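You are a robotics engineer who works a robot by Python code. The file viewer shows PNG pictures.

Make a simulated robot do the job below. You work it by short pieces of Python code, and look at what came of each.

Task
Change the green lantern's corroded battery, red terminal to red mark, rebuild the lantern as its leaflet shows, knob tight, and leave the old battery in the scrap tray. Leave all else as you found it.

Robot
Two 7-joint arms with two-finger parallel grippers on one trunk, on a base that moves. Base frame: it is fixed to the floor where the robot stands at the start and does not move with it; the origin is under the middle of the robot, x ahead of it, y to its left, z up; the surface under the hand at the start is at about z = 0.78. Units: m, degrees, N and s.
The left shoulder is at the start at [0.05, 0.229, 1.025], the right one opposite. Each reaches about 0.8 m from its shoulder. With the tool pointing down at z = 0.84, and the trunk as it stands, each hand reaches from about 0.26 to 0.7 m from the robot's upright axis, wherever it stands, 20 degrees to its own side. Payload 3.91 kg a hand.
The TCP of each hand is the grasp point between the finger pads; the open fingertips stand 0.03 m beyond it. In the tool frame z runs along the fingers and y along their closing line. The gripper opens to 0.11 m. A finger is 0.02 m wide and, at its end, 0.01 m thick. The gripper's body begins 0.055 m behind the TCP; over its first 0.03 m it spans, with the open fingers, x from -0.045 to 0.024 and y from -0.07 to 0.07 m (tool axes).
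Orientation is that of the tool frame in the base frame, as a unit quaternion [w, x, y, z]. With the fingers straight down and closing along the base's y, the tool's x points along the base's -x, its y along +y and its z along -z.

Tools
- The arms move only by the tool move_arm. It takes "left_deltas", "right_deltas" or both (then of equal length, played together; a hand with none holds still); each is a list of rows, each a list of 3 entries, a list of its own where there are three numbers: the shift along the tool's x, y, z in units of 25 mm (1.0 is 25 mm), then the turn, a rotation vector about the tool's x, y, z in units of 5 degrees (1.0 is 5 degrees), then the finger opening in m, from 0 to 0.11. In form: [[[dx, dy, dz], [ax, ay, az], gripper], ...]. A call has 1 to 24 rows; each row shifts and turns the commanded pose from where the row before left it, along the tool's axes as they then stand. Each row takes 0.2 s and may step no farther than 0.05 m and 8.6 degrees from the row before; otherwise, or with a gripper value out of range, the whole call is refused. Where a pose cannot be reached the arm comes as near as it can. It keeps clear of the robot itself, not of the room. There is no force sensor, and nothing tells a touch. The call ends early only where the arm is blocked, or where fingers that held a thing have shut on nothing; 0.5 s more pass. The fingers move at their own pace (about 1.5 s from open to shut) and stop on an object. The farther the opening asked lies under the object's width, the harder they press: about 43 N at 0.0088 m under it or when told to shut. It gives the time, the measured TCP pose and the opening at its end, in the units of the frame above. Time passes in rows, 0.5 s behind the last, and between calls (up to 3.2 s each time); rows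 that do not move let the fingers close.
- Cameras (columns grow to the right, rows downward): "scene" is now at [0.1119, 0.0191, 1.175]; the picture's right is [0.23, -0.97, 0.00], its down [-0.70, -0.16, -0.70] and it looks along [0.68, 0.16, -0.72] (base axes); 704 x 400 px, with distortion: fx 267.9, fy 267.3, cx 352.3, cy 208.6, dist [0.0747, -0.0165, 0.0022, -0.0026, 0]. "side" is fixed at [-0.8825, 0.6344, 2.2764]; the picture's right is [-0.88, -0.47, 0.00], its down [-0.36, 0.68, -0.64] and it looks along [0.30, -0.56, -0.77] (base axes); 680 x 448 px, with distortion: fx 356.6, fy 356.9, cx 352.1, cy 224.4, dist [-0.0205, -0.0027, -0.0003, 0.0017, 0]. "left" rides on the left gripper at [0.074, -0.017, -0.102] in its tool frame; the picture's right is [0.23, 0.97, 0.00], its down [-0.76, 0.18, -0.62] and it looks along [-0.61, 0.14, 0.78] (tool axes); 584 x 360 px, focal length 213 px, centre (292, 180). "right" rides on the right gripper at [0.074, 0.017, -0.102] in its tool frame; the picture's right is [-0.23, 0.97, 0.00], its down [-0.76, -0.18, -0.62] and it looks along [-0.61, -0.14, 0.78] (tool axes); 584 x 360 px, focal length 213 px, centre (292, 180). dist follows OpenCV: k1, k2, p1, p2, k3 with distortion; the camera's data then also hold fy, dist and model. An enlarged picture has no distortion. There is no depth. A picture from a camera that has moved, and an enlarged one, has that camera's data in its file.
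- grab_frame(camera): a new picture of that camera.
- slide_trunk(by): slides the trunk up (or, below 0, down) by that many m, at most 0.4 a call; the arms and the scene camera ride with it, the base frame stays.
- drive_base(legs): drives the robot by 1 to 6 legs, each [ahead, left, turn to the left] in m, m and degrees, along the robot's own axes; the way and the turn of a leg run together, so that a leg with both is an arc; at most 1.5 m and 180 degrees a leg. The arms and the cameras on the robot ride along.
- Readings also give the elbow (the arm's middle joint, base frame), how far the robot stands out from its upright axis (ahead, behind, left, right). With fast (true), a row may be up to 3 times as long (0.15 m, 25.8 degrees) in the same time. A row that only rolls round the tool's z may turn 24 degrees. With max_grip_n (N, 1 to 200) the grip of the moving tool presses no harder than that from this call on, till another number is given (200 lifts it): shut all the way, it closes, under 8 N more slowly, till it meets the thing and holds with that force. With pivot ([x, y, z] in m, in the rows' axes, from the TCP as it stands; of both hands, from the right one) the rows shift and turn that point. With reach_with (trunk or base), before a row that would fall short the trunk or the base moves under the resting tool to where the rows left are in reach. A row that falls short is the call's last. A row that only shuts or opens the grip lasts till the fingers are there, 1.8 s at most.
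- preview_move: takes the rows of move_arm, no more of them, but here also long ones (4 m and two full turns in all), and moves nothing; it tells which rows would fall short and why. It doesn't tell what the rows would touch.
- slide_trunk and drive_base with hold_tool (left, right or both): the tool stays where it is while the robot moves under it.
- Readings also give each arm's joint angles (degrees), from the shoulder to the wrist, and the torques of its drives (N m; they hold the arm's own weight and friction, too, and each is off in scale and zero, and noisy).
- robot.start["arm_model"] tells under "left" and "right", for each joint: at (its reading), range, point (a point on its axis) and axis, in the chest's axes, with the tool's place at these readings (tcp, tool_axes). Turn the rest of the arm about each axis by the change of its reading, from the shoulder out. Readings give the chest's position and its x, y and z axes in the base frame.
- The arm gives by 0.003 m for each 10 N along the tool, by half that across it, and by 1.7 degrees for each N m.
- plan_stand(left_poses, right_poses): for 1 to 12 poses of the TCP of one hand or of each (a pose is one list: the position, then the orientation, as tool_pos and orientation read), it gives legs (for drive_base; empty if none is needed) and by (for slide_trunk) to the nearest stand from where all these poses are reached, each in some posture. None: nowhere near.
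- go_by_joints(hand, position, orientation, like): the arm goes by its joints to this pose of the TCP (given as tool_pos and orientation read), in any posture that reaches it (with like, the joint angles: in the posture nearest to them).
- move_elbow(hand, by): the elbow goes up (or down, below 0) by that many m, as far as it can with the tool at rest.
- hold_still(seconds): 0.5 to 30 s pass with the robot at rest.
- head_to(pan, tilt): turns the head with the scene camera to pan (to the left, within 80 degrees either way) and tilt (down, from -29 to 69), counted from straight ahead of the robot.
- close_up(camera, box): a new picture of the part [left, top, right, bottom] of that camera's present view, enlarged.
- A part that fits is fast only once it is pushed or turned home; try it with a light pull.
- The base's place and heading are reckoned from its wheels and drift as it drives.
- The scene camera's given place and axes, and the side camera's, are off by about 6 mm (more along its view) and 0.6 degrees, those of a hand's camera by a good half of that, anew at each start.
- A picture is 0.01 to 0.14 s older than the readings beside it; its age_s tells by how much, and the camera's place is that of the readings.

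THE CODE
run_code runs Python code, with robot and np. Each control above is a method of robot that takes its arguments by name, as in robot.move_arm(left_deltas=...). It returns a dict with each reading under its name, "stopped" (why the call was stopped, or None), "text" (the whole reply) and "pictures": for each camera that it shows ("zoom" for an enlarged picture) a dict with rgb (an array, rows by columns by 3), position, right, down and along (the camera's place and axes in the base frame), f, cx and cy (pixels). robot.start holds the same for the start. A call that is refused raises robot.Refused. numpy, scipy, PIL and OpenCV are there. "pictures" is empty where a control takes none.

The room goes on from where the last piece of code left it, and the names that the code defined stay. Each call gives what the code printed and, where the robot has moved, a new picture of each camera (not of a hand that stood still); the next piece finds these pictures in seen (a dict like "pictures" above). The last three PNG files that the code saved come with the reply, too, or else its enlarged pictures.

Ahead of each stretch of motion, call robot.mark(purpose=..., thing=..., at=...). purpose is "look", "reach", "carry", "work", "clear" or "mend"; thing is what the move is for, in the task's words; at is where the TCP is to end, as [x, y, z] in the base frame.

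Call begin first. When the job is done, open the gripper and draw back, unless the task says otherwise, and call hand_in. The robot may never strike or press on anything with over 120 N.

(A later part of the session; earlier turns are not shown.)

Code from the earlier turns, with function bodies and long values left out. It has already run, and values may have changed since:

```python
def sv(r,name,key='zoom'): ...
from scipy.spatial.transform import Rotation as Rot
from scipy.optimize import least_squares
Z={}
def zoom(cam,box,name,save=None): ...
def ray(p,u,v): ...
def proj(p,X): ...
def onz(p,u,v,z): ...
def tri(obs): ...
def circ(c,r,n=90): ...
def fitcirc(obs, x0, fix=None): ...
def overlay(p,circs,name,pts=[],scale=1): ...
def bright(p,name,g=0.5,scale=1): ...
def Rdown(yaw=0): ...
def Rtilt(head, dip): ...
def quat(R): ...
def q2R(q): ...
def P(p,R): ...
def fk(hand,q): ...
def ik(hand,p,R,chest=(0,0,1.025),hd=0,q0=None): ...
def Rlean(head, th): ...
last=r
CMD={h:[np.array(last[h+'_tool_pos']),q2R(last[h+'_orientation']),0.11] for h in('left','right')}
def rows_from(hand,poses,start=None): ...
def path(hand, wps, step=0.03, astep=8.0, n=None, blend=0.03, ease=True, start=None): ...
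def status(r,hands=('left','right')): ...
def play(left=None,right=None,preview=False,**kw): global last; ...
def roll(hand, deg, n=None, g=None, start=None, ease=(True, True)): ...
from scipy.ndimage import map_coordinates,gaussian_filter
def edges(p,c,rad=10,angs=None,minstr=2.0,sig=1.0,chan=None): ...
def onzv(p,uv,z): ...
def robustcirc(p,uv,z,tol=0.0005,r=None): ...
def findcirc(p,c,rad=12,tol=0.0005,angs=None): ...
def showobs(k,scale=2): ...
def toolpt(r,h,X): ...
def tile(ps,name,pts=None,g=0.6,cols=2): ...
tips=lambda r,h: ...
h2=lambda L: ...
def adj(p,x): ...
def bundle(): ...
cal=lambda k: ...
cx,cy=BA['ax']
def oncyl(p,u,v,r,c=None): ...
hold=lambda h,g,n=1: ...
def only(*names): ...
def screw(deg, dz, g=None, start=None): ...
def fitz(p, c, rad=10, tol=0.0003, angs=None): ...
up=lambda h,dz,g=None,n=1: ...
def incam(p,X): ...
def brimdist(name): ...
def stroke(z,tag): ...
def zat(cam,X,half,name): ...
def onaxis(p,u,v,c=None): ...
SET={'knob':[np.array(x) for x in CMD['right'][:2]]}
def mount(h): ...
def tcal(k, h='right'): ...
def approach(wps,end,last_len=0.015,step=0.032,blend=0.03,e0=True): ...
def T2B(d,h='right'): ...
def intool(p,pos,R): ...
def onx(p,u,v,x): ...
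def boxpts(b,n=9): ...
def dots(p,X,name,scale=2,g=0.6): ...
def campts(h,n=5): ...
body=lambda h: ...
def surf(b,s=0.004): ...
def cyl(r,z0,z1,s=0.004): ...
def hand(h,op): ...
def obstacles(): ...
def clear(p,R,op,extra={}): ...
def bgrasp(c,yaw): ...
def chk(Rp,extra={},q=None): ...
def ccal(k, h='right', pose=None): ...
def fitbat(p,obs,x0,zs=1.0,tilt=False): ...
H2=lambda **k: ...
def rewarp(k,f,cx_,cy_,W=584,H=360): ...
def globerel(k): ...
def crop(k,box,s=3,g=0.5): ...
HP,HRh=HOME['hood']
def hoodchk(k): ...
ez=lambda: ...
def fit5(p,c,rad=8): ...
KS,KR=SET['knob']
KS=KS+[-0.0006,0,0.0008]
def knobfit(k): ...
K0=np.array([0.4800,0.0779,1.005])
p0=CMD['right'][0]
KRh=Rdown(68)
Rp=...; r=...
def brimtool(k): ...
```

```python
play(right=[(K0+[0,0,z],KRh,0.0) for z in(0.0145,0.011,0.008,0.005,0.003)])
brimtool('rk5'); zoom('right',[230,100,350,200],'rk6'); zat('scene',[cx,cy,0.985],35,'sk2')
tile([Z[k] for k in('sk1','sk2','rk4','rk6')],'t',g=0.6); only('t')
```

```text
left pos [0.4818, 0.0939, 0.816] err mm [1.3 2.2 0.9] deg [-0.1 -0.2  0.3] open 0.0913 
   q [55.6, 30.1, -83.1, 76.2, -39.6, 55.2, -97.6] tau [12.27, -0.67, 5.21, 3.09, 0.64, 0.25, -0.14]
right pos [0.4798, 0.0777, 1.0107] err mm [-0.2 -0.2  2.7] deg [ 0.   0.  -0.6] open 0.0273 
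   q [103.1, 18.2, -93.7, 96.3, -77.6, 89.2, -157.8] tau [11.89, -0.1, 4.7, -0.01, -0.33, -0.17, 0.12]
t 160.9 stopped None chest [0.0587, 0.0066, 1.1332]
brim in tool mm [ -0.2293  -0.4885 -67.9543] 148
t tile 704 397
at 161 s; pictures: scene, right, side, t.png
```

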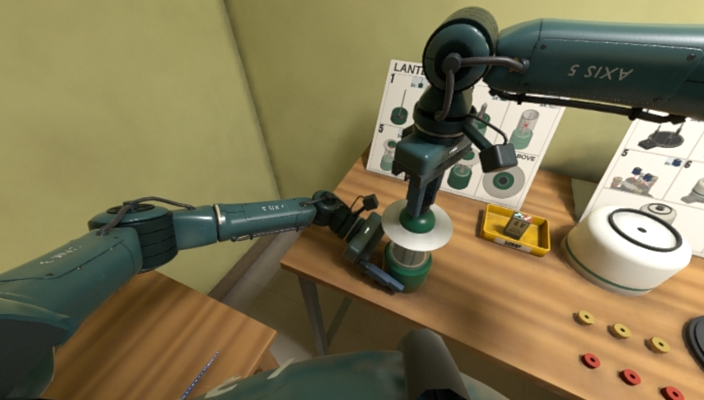

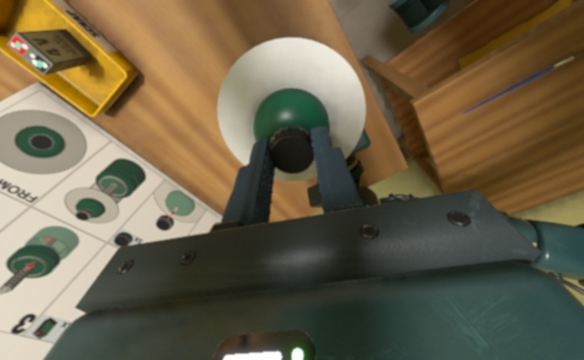

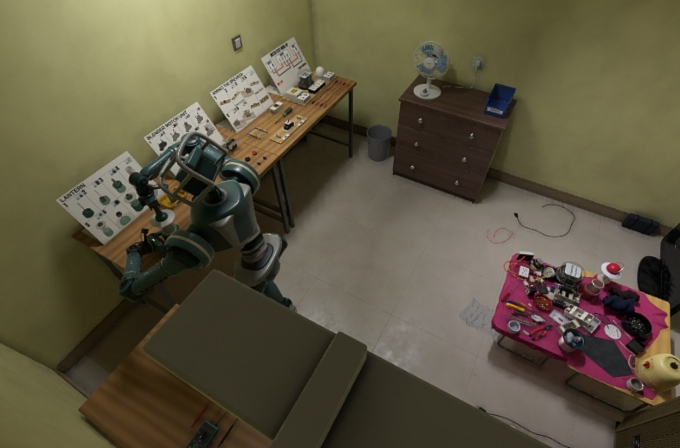

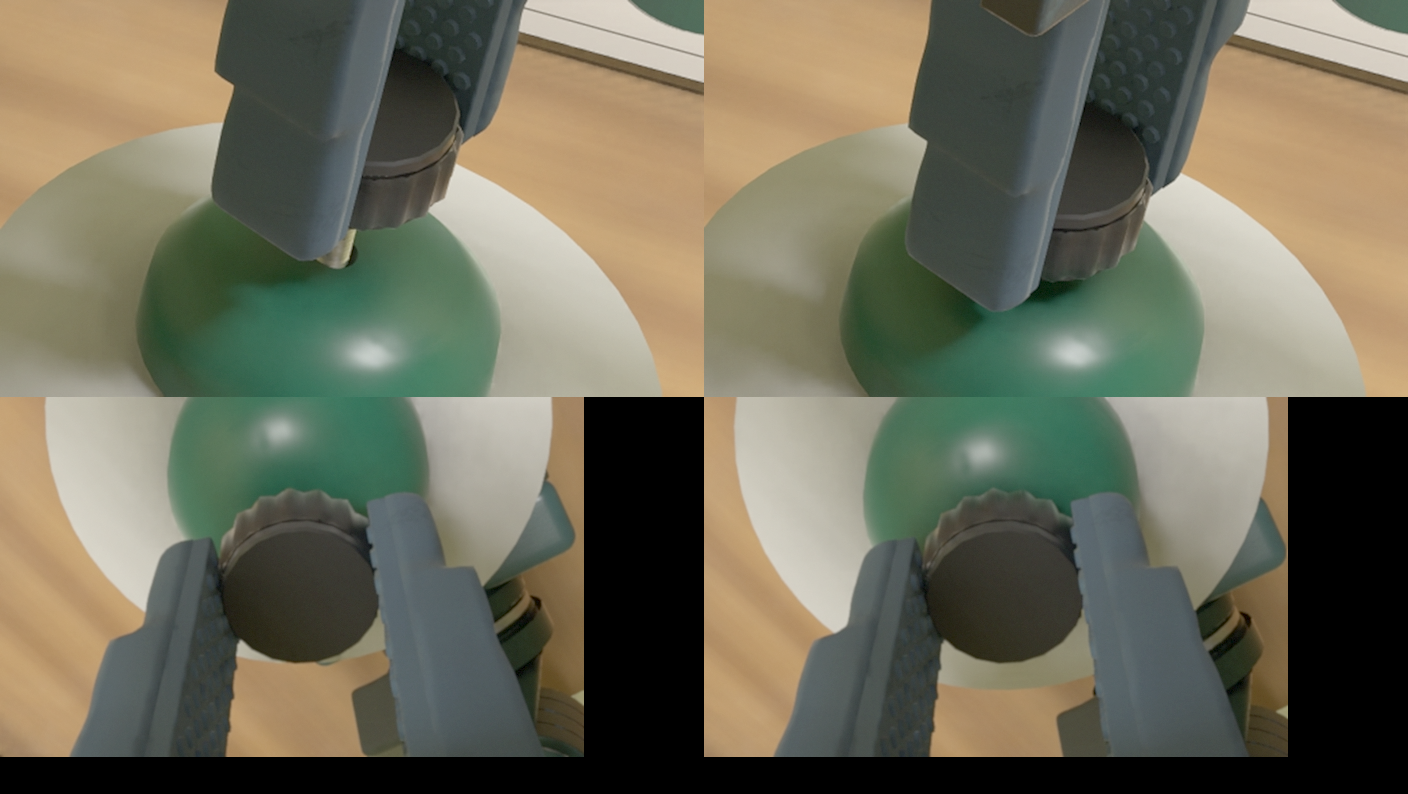

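```python
robot.mark(purpose="work",thing="lantern's knob",at=K0.tolist())
play(right=screw(-320,-0.001))
brimtool('rk7'); zoom('right',[230,100,350,200],'rk8'); zat('scene',[cx,cy,0.985],35,'sk3')
tile([Z[k] for k in('sk2','sk3','rk6','rk8')],'t',g=0.6); only('t')
```

```text
left pos [0.4816, 0.0939, 0.816] err mm [1.1 2.2 0.9] deg [-0.1 -0.1  0.2] open 0.0913 
   q [55.6, 30.1, -83.2, 76.1, -39.6, 55.3, -97.6] tau [12.19, -0.55, 5.82, 3.23, 0.71, 0.23, -0.06]
right pos [0.4803, 0.0781, 1.0106] err mm [0.3 0.2 3.6] deg [-0.   0.2 -0.6] open 0.0273 
   q [130.6, 7.9, -127.6, 96.2, -47.6, 62.7, 148.1] tau [11.43, 1.45, 2.73, -2.3, -0.11, -0.2, 0.16]
t 164.3 stopped None chest [0.0584, 0.0066, 1.1332]
brim in tool mm [ -0.3267  -0.0798 -66.8992] 146
t tile 704 397
at 164 s; pictures: scene, right, side, t.png
```

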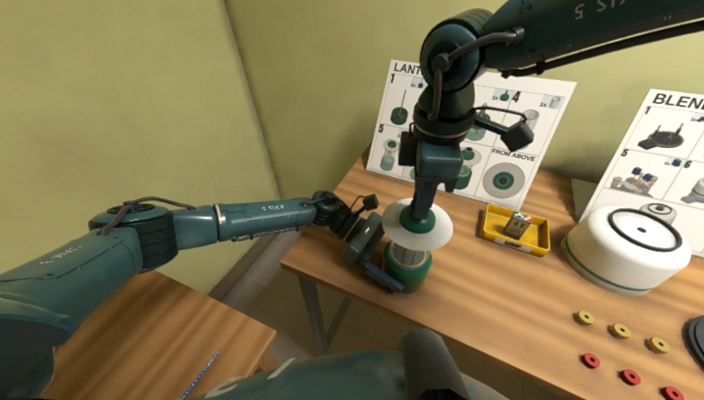

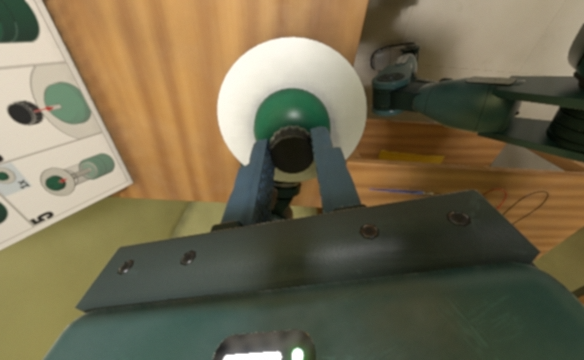

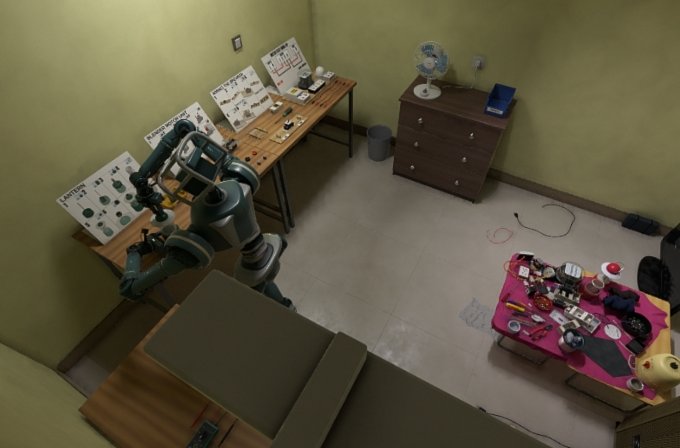

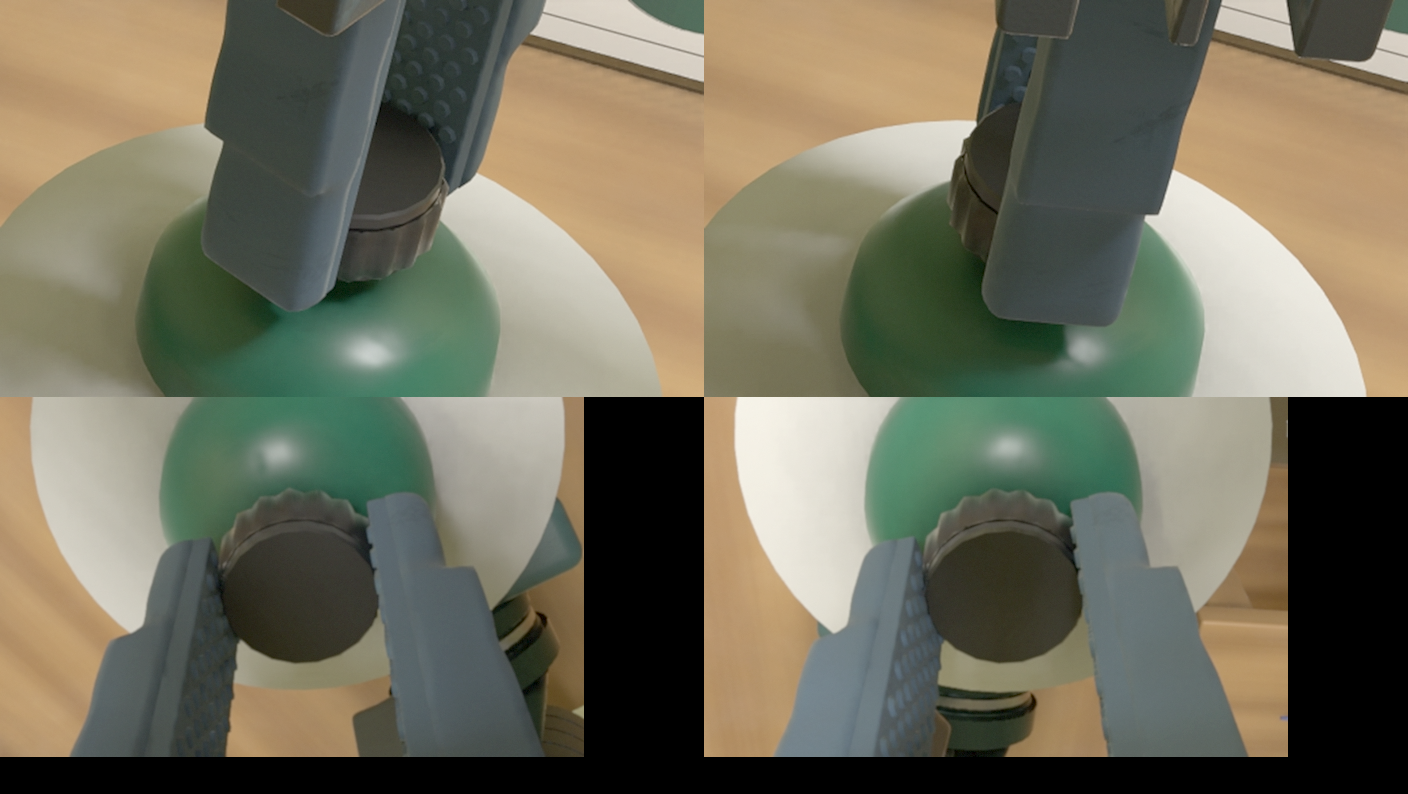

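```python
def rewind(z):
    R_=CMD['right'][1]; A=[(K0+[0,0,z],R_,0.0),(K0+[0,0,z],R_,0.042)]; A+=roll('right',320,start=A[-1]); A.append((A[-1][0],A[-1][1],0.0)); return play(right=A)
for i,z in((2,0.0038),(3,0.0027)):
    r=rewind(z); a=brimtool('rt%da'%i); zoom('scene',[395,190,445,240],'st%d'%i); zoom('right',[230,100,350,200],'rt%dc'%i)
    if r['stopped'] or not 0.025<last['right_opening']<0.031: break
    r=play(right=screw(-320,-0.0014)); b=brimtool('rt%db'%i); zoom('right',[230,100,350,200],'rt%dd'%i); print('SANK',(b-a)[2]*1000)
    if r['stopped'] or (b-a)[2]<0.0006: break
tile([Z[k] for k in('sk4','st2','s11','st3','rt3c','rt3d')],'t',g=0.6); only('t')
```

```text
left pos [0.4814, 0.0931, 0.8173] err mm [0.9 1.4 2.2] deg [ 0.  -0.2  0.2] open 0.0913 
   q [55.6, 30.2, -83.2, 76.2, -39.6, 55.2, -97.6] tau [12.32, -0.28, 5.57, 2.38, 0.69, 0.03, 0.01]
right pos [0.4799, 0.0777, 1.0115] err mm [-0.1 -0.2  2.7] deg [ 0.2 -0.1 -0. ] open 0.0278 
   q [102.7, 18.4, -93.2, 96.5, -77.9, 89.4, -158.1] tau [13.85, -0.39, 4.89, -0.05, 0.18, 0.02, 0.12]
t 168.9 stopped None chest [0.0587, 0.0067, 1.1332]
brim in tool mm [ -0.5208  -0.5615 -67.7421] 149
left pos [0.4813, 0.0931, 0.8172] err mm [0.8 1.4 2.1] deg [ 0.  -0.2  0.2] open 0.0913 
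   q [55.6, 30.1, -83.2, 76.2, -39.6, 55.3, -97.6] tau [12.47, -0.38, 5.96, 2.95, 0.8, 0.08, -0.06]
right pos [0.4798, 0.0779, 1.0097] err mm [-0.2  0.   2.3] deg [ 0.1  0.2 -0.7] open 0.0278 
   q [130.2, 8.3, -127.1, 96.4, -48.2, 62.9, 148.5] tau [11.11, 1.11, 2.26, -1.78, 0.06, 0.04, 0.17]
t 172.3 stopped None chest [0.0586, 0.0066, 1.1332]
brim in tool mm [ -0.6158  -0.1361 -66.5655] 143
SANK 1.1766630448190873
left pos [0.4814, 0.0932, 0.8172] err mm [0.9 1.5 2.1] deg [ 0.1 -0.1  0.3] open 0.0913 
   q [55.5, 30.1, -83.2, 76.1, -39.6, 55.2, -97.6] tau [12.72, 0.04, 5.88, 3.0, 0.64, 0.18, -0.02]
right pos [0.4797, 0.0772, 1.0083] err mm [-0.3 -0.7  0.6] deg [ 0.1  0.1 -0. ] open 0.0284 
   q [102.2, 18.4, -93.0, 96.5, -78.4, 89.4, -158.2] tau [13.68, 1.02, 5.17, -0.52, -0.27, 0.12, 0.04]
t 176.9 stopped None chest [0.0586, 0.0068, 1.1339]
brim in tool mm [ -0.479   -0.6283 -65.6916] 149
left pos [0.4814, 0.0932, 0.8172] err mm [0.9 1.5 2.1] deg [ 0.1 -0.2  0.4] open 0.0913 
   q [55.5, 30.1, -83.2, 76.0, -39.6, 55.3, -97.7] tau [12.56, -0.23, 5.88, 3.13, 0.64, 0.13, 0.03]
right pos [0.4804, 0.0779, 1.0081] err mm [0.4 0.  1.8] deg [ 0.1  0.1 -0.4] open 0.0284 
   q [129.0, 8.9, -126.0, 96.5, -49.9, 63.4, 149.4] tau [12.13, 1.93, 3.28, -2.4, 0.15, 0.07, 0.11]
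t 180.3 stopped None chest [0.0589, 0.0062, 1.137]
brim in tool mm [ -0.6407  -0.1954 -64.6536] 144
SANK 1.0379836688096389
t tile 704 397
at 180 s; pictures: scene, side, t.png
```

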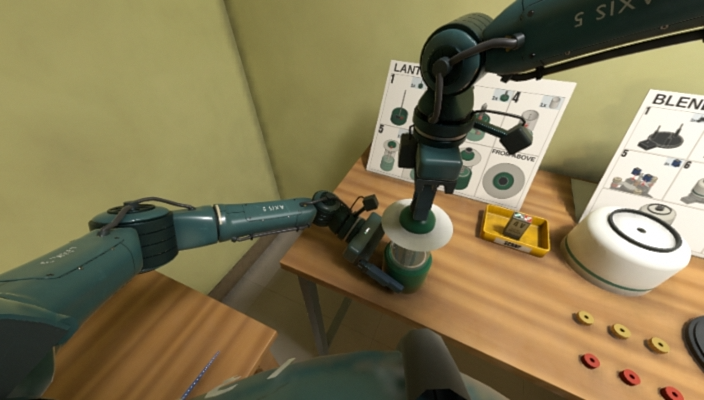

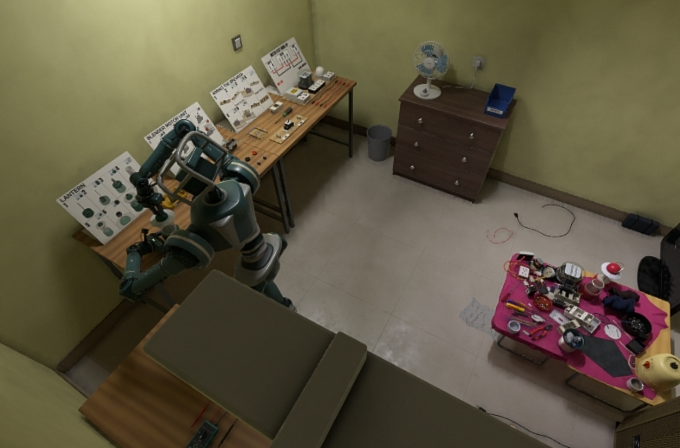

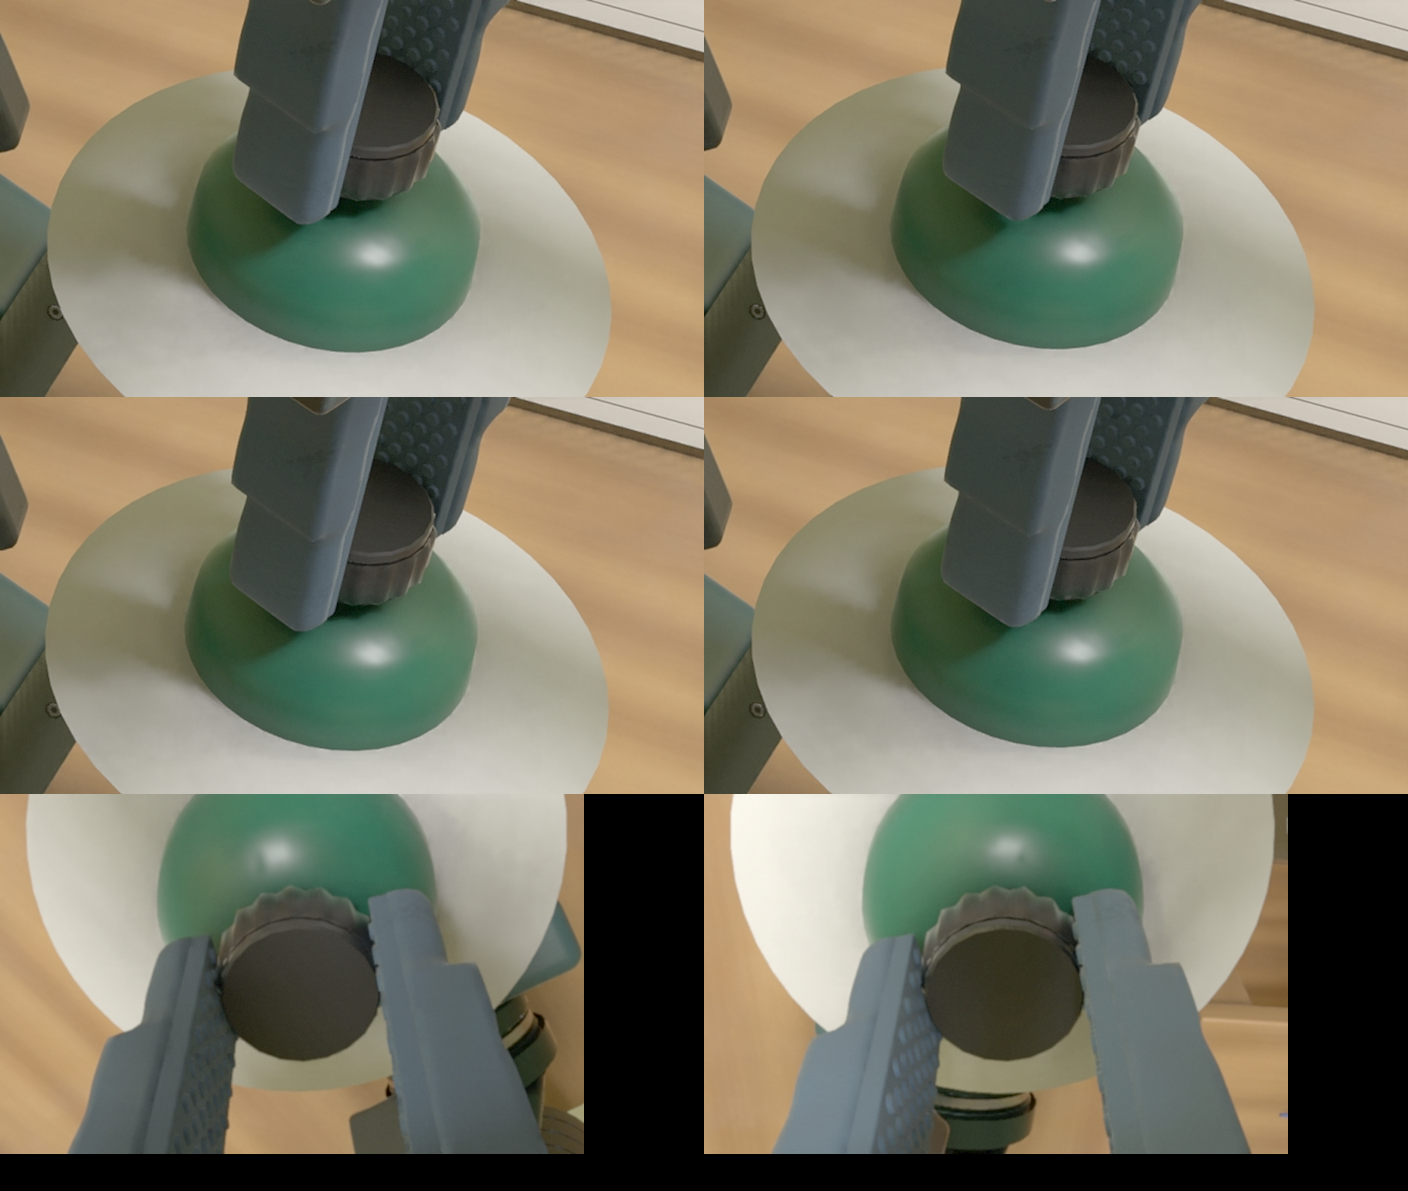

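```python
r=rewind(0.0013); a=brimtool('rt4a'); zoom('scene',[395,190,445,240],'st4')
r=play(right=screw(-320,-0.0012)); b=brimtool('rt4b'); print('SANK',(b-a)[2]*1000)
if not r['stopped'] and abs(last['right_joint torques'][6])<0.3:
    r=rewind(0.0003); a=brimtool('rt5a'); zoom('scene',[395,190,445,240],'st5'); zoom('right',[230,100,350,200],'rt5c'); zoom('left',[170,0,430,240],'lt5')
def kh(k):
    im=gaussian_filter(Z[k]['rgb'].astype(float),(0.7,2,0)); from scipy.interpolate import CubicSpline
    g=im[...,0]; ys=np.arange(335,365); e=[]
    for x in range(335,375,4):
        s=CubicSpline(ys,g[ys,x]); t=np.arange(336,364,.05); e.append(t[s(t,1).argmax()])
    ys=np.arange(148,176); f=[]
    for x in range(360,384,3):
        s=CubicSpline(ys,im[ys,x].sum(1)); t=np.arange(149,175,.05); f.append(t[s(t).argmin()])
    return round(np.max(e)-np.median(f),2)
print({k:kh(k) for k in('s8','s9','s11','sk4','st2','st3','st4','st5')})
tile([Z[k] for k in('s11','st4','s9','st5')],'t',g=0.6); only('t')
```

```text
left pos [0.4814, 0.0932, 0.8172] err mm [0.9 1.5 2.1] deg [ 0.1 -0.2  0.4] open 0.0913 
   q [55.5, 30.1, -83.2, 76.1, -39.6, 55.2, -97.6] tau [12.76, -0.8, 5.73, 2.59, 0.65, 0.1, 0.01]
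right pos [0.4802, 0.0774, 1.0082] err mm [ 0.2 -0.5  1.9] deg [ 0.1  0.1 -0.2] open 0.0287 
   q [101.7, 18.5, -92.5, 96.6, -78.8, 89.8, -157.9] tau [13.33, 0.35, 5.15, -0.14, 0.11, 0.03, 0.11]
t 184.9 stopped None chest [0.0586, 0.0059, 1.1352]
brim in tool mm [ -0.0735  -0.638  -64.8365] 150
left pos [0.4814, 0.0932, 0.8172] err mm [0.9 1.5 2.1] deg [ 0.1 -0.2  0.3] open 0.0913 
   q [55.6, 30.1, -83.2, 76.1, -39.6, 55.3, -97.6] tau [12.62, -0.62, 5.9, 2.2, 0.88, 0.3, -0.17]
right pos [0.4804, 0.0789, 1.0065] err mm [0.4 1.  1.4] deg [ 0.1  0.2 -0.2] open 0.0287 
   q [128.2, 9.5, -125.0, 96.4, -51.0, 64.3, 149.7] tau [12.85, 2.29, 3.44, -2.73, -0.06, -0.12, 0.11]
t 188.3 stopped None chest [0.0586, 0.0059, 1.1349]
brim in tool mm [ -0.2762  -0.1951 -63.9197] 141
SANK 0.9168584449107398
left pos [0.4814, 0.0932, 0.8172] err mm [0.9 1.5 2.1] deg [ 0.  -0.2  0.3] open 0.0913 
   q [55.5, 30.1, -83.2, 76.1, -39.6, 55.2, -97.6] tau [12.6, -0.26, 5.63, 2.62, 0.65, 0.15, -0.05]
right pos [0.4802, 0.079, 1.007] err mm [0.2 1.1 1.7] deg [ 0.2 -0.  -0. ] open 0.0285 
   q [101.4, 18.5, -92.3, 96.6, -79.2, 90.0, -158.0] tau [13.36, 0.98, 5.37, -0.8, -0.21, 0.12, 0.11]
t 192.9 stopped None chest [0.0585, 0.006, 1.1352]
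brim in tool mm [ -0.2517  -0.494  -64.4545] 150
{'s8': np.float64(180.75), 's9': np.float64(183.27), 's11': np.float64(186.05), 'sk4': np.float64(192.9), 'st2': np.float64(191.65), 'st3': np.float64(188.05), 'st4': np.float64(184.82), 'st5': np.float64(181.85)}
t tile 704 397
at 193 s; pictures: scene, right, side, t.png
```

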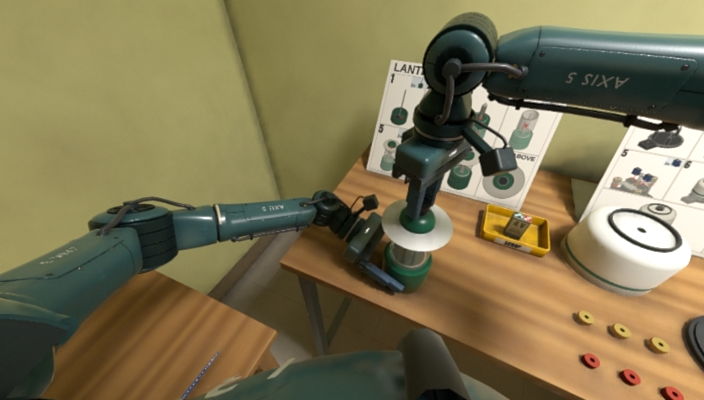

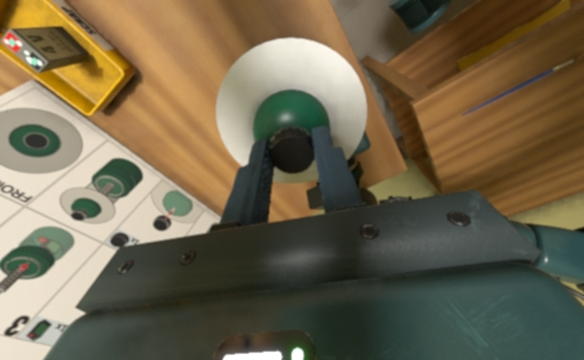

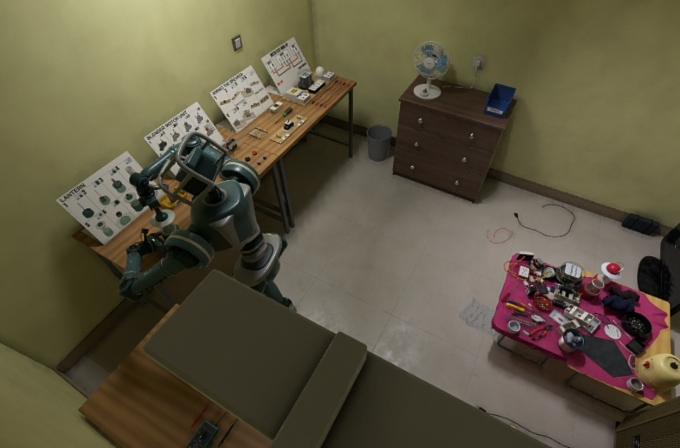

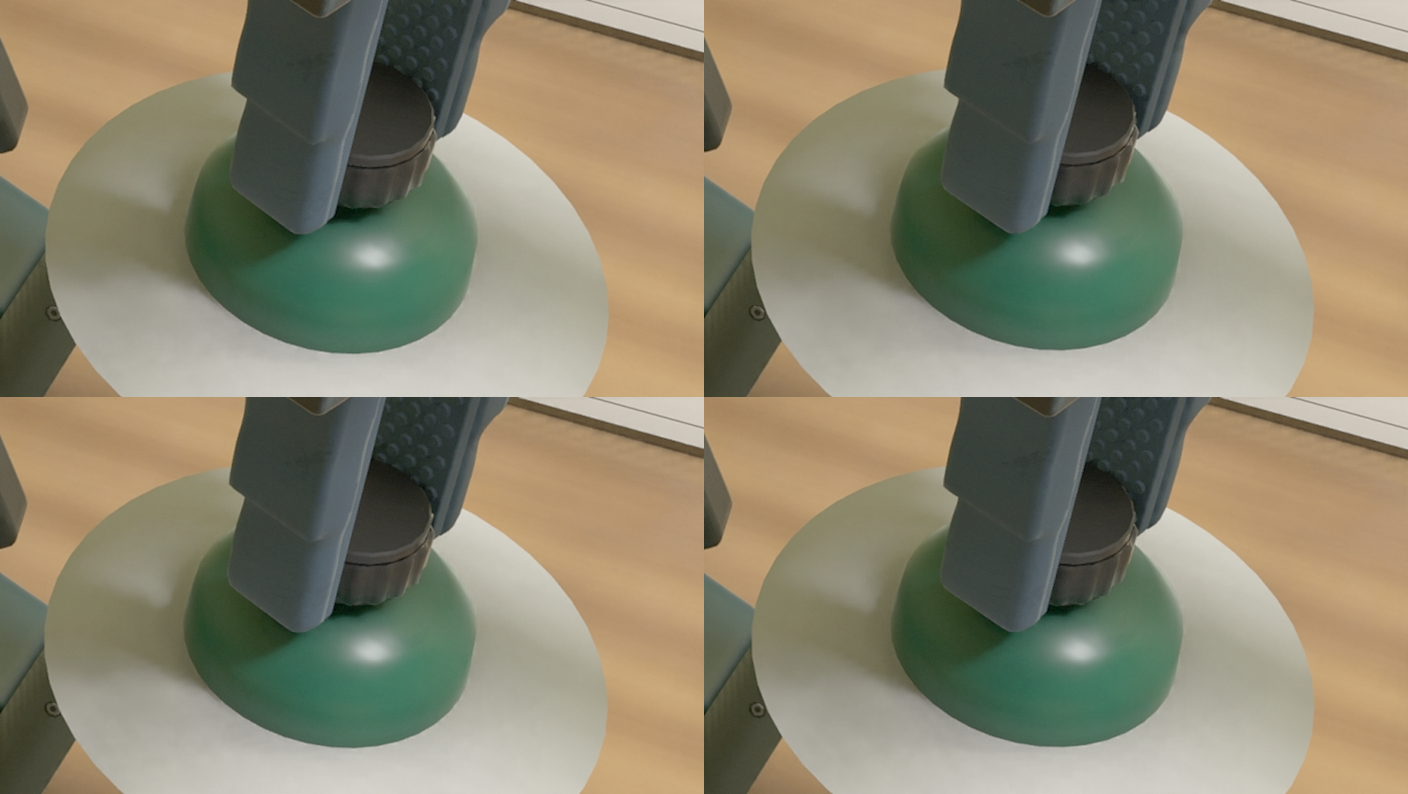

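```python
import io,contextlib
def quiet(**k):
    with contextlib.redirect_stdout(io.StringIO()): r=play(**k)
    e=np.degrees(Rot.from_matrix(q2R(r['right_orientation'])@CMD['right'][1].T).as_rotvec()); el=np.degrees(Rot.from_matrix(q2R(r['left_orientation'])@CMD['left'][1].T).as_rotvec())
    print('turned',tot,'tau7',r['right_joint torques'][6],'yaw err',round(e[2],2),'left yaw',round(el[2],2),'ltau',r['left_joint torques'][4:],'open',r['right_opening'],'q7',r['right_joint angles'][6],'z',r['right_tool_pos'][2],r['stopped']); return r
tot=140; r=quiet(right=screw(-140,-0.0006)); names=['rt5c']
while tot<260 and r['right_joint torques'][6]<0.27 and not r['stopped']:
    tot+=20; r=quiet(right=roll('right',-20,n=2))
zoom('right',[230,100,350,200],'rt5d'); brimtool('rt5b'); zoom('scene',[395,190,445,240],'st6'); zoom('left',[170,0,430,240],'lt6')
tile([Z[k] for k in('rt5c','rt5d','lt5','lt6','st5','st6')],'t',g=0.6); only('t')
```

```text
turned 140 tau7 0.22 yaw err -0.18 left yaw 0.19 ltau [0.57, 0.06, 0.1] open 0.0285 q7 -20.1 z 1.0079 None
turned 160 tau7 0.2 yaw err 0.22 left yaw 0.19 ltau [0.56, 0.09, 0.2] open 0.0285 q7 -0.8 z 1.0078 None
turned 180 tau7 0.29 yaw err 0.24 left yaw 0.03 ltau [0.5, 0.02, 0.24] open 0.0285 q7 18.4 z 1.0078 None
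brim in tool mm [  0.8182   0.3514 -64.0514] 148
t tile 704 397
at 196 s; pictures: scene, right, side, t.png
```

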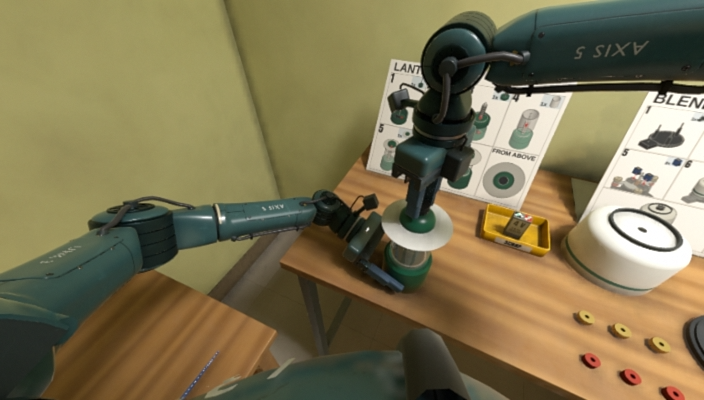

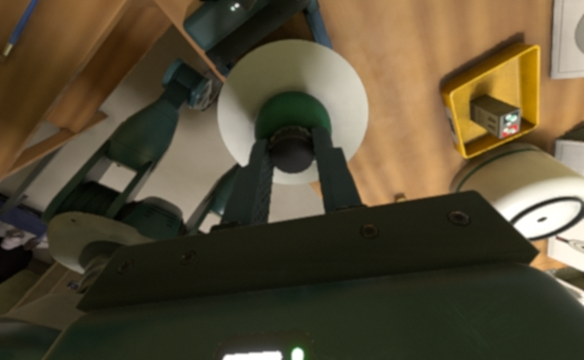

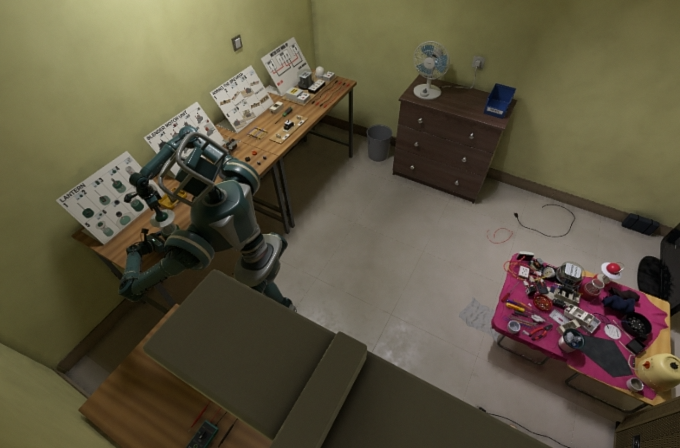

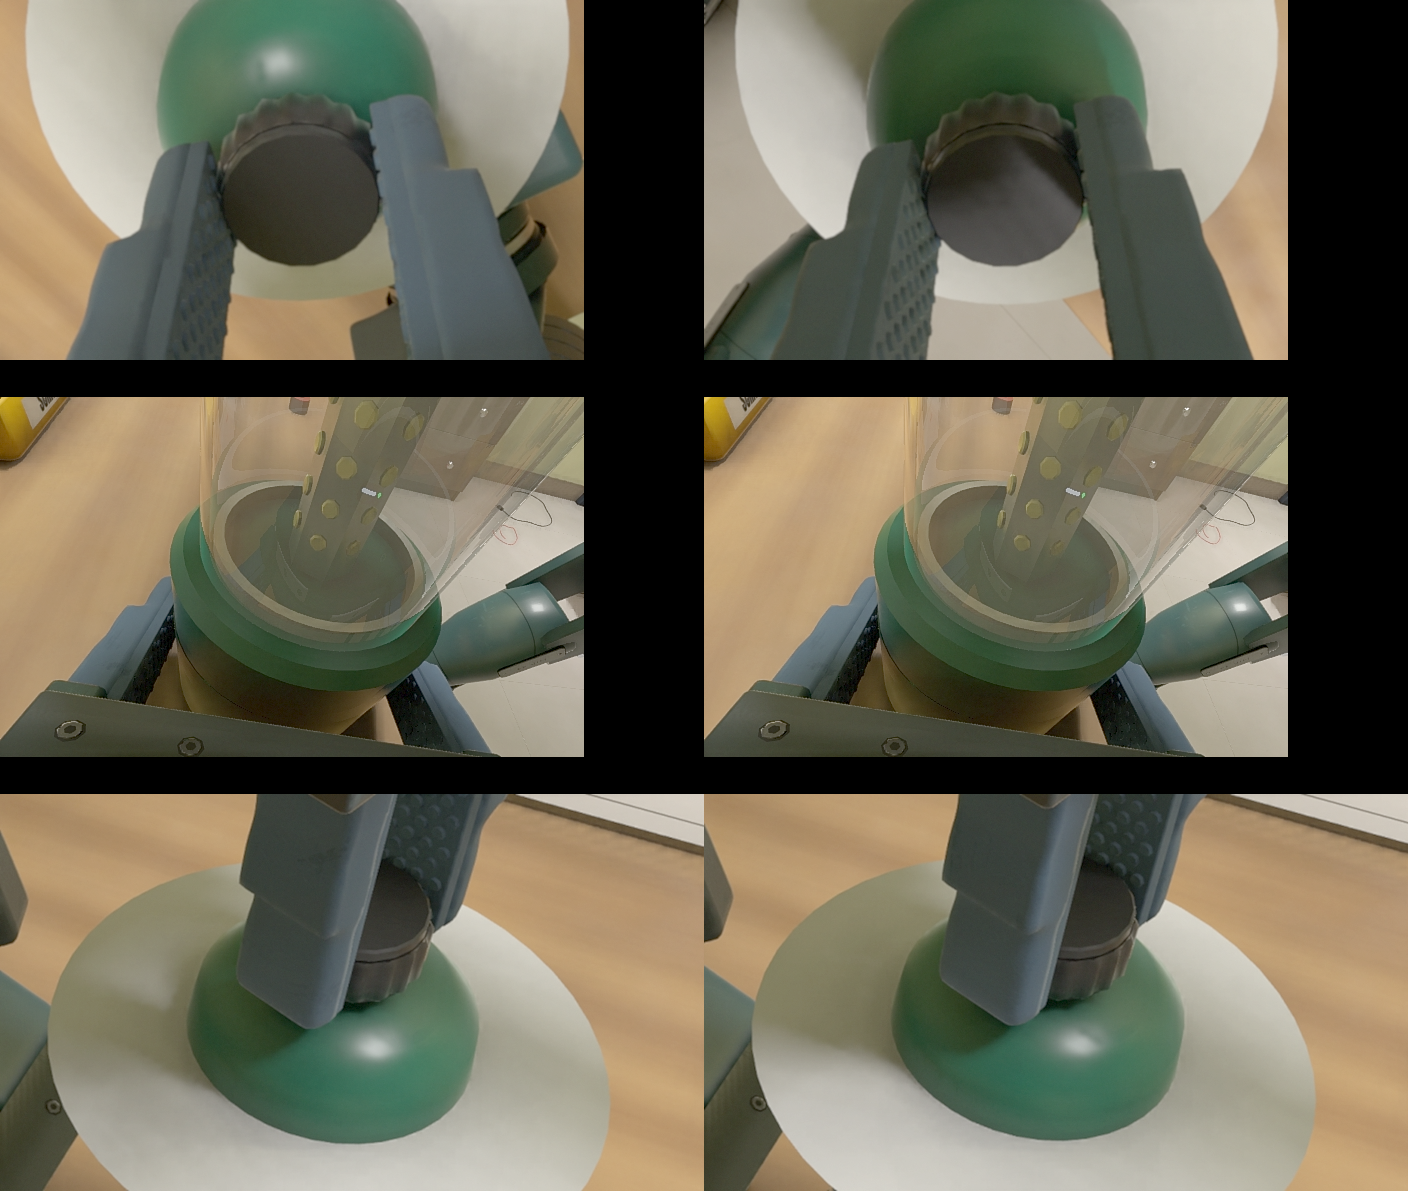

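```python
names=['rt5d']
while tot<240 and r['right_joint torques'][6]<0.55 and not r['stopped']:
    tot+=12; r=quiet(right=roll('right',-12,n=2)); zoom('right',[230,100,350,200],'ru%d'%tot); names.append('ru%d'%tot)
brimtool('rt5e'); zoom('scene',[395,190,445,240],'st7'); zoom('left',[170,0,430,240],'lt7'); print(kh('st6'),kh('st7'))
tile([crop(k,(200,70,400,280),2) for k in names],'t1',g=0.45,cols=3); tile([Z[k] for k in('lt6','lt7','st6','st7')],'t',g=0.6); only('t','t1')
```

```text
turned 192 tau7 0.4 yaw err 0.46 left yaw -0.15 ltau [0.79, 0.12, 0.01] open 0.0285 q7 29.9 z 1.0078 None
turned 204 tau7 0.46 yaw err 0.41 left yaw -0.26 ltau [0.71, -0.07, 0.23] open 0.0285 q7 41.3 z 1.0079 None
turned 216 tau7 0.59 yaw err 0.88 left yaw -0.33 ltau [1.09, 0.12, -0.12] open 0.0285 q7 52.7 z 1.0078 None
brim in tool mm [  0.455    0.5357 -63.8169] 151
181.07 181.22
t1 tile 400 420
t tile 704 397
at 199 s; pictures: scene, right, side, t1.png, t.png
```

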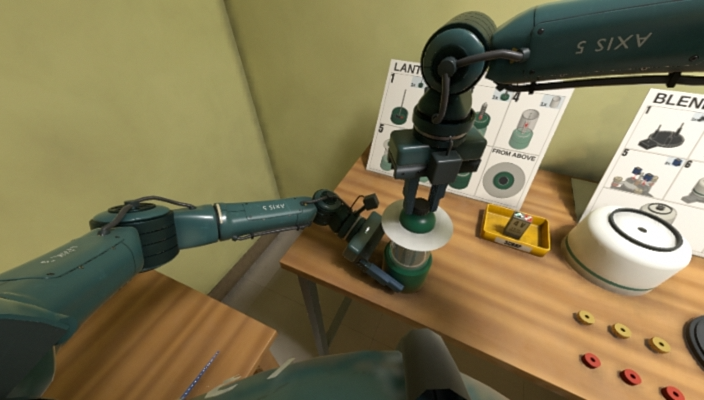

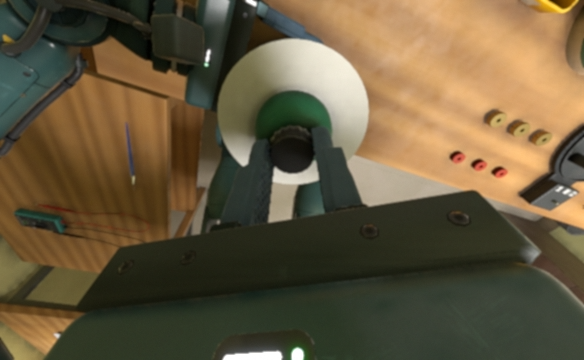

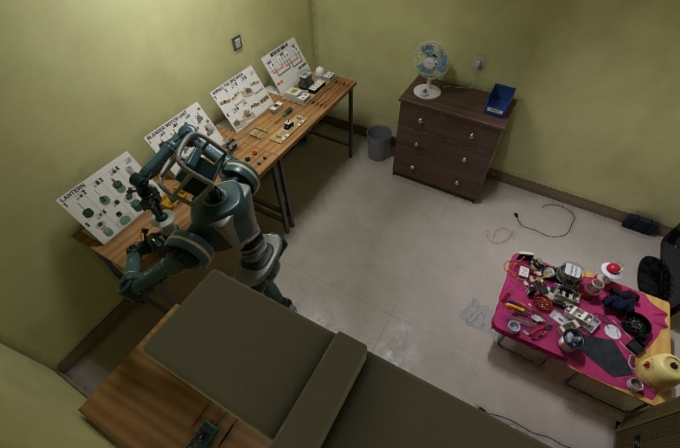

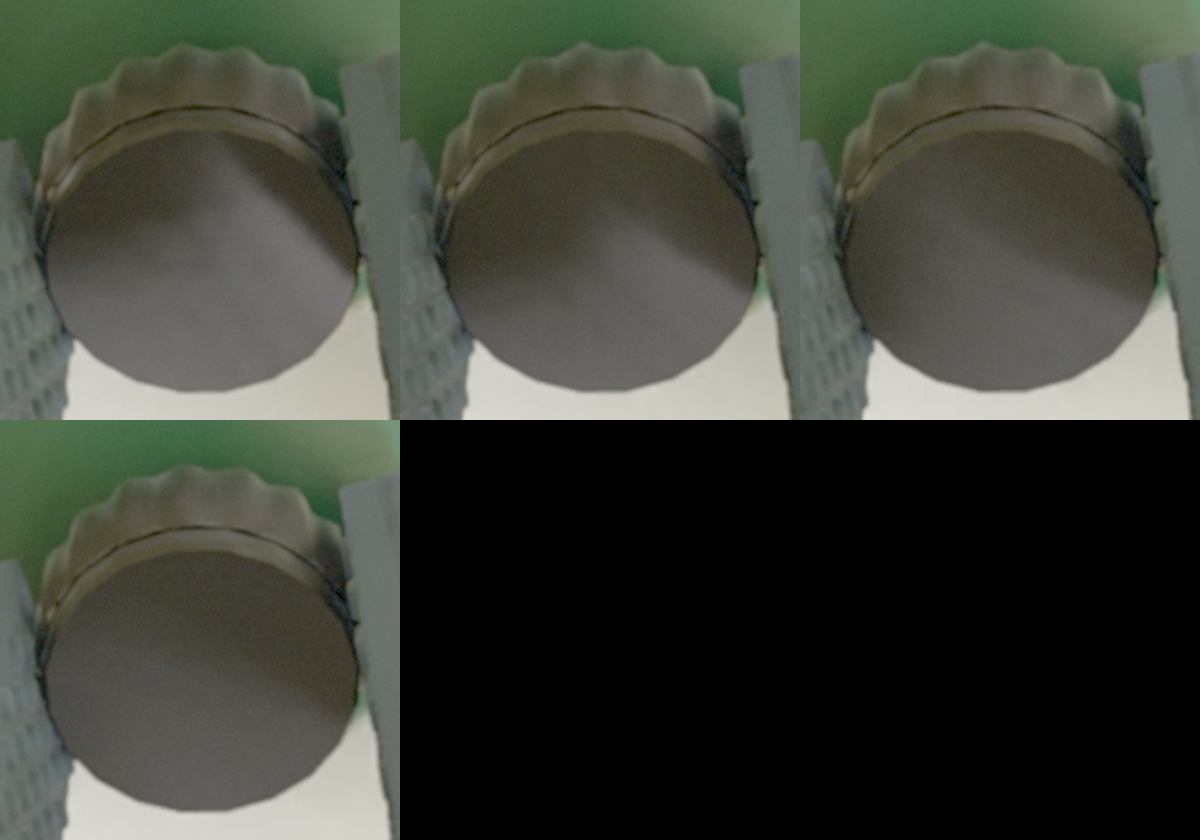

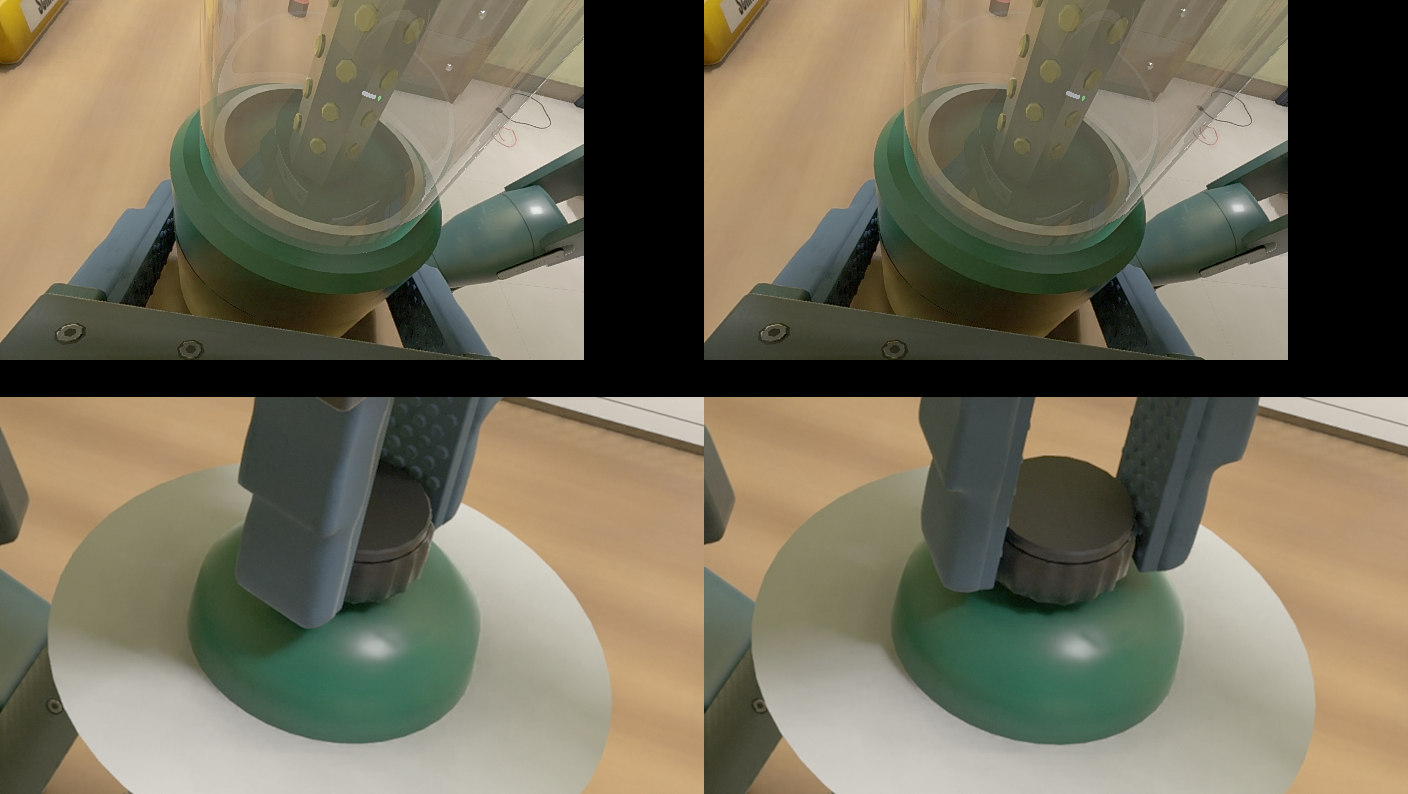

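```python
tot+=12; r=quiet(right=roll('right',-12,n=2)); zoom('right',[230,100,350,200],'ru%d'%tot); names.append('ru%d'%tot)
zoom('scene',[395,190,445,240],'st8'); zoom('left',[170,0,430,240],'lt8')
tile([crop(k,(200,70,400,280),2) for k in names[-2:]]+[Z['lt8'],Z['st8']],'t',g=0.5); only('t')
```

```text
turned 228 tau7 0.62 yaw err 0.98 left yaw -0.73 ltau [1.02, 0.09, 0.15] open 0.0288 q7 63.7 z 1.0077 None
t tile 704 420
at 199 s; pictures: scene, right, side, t.png
```

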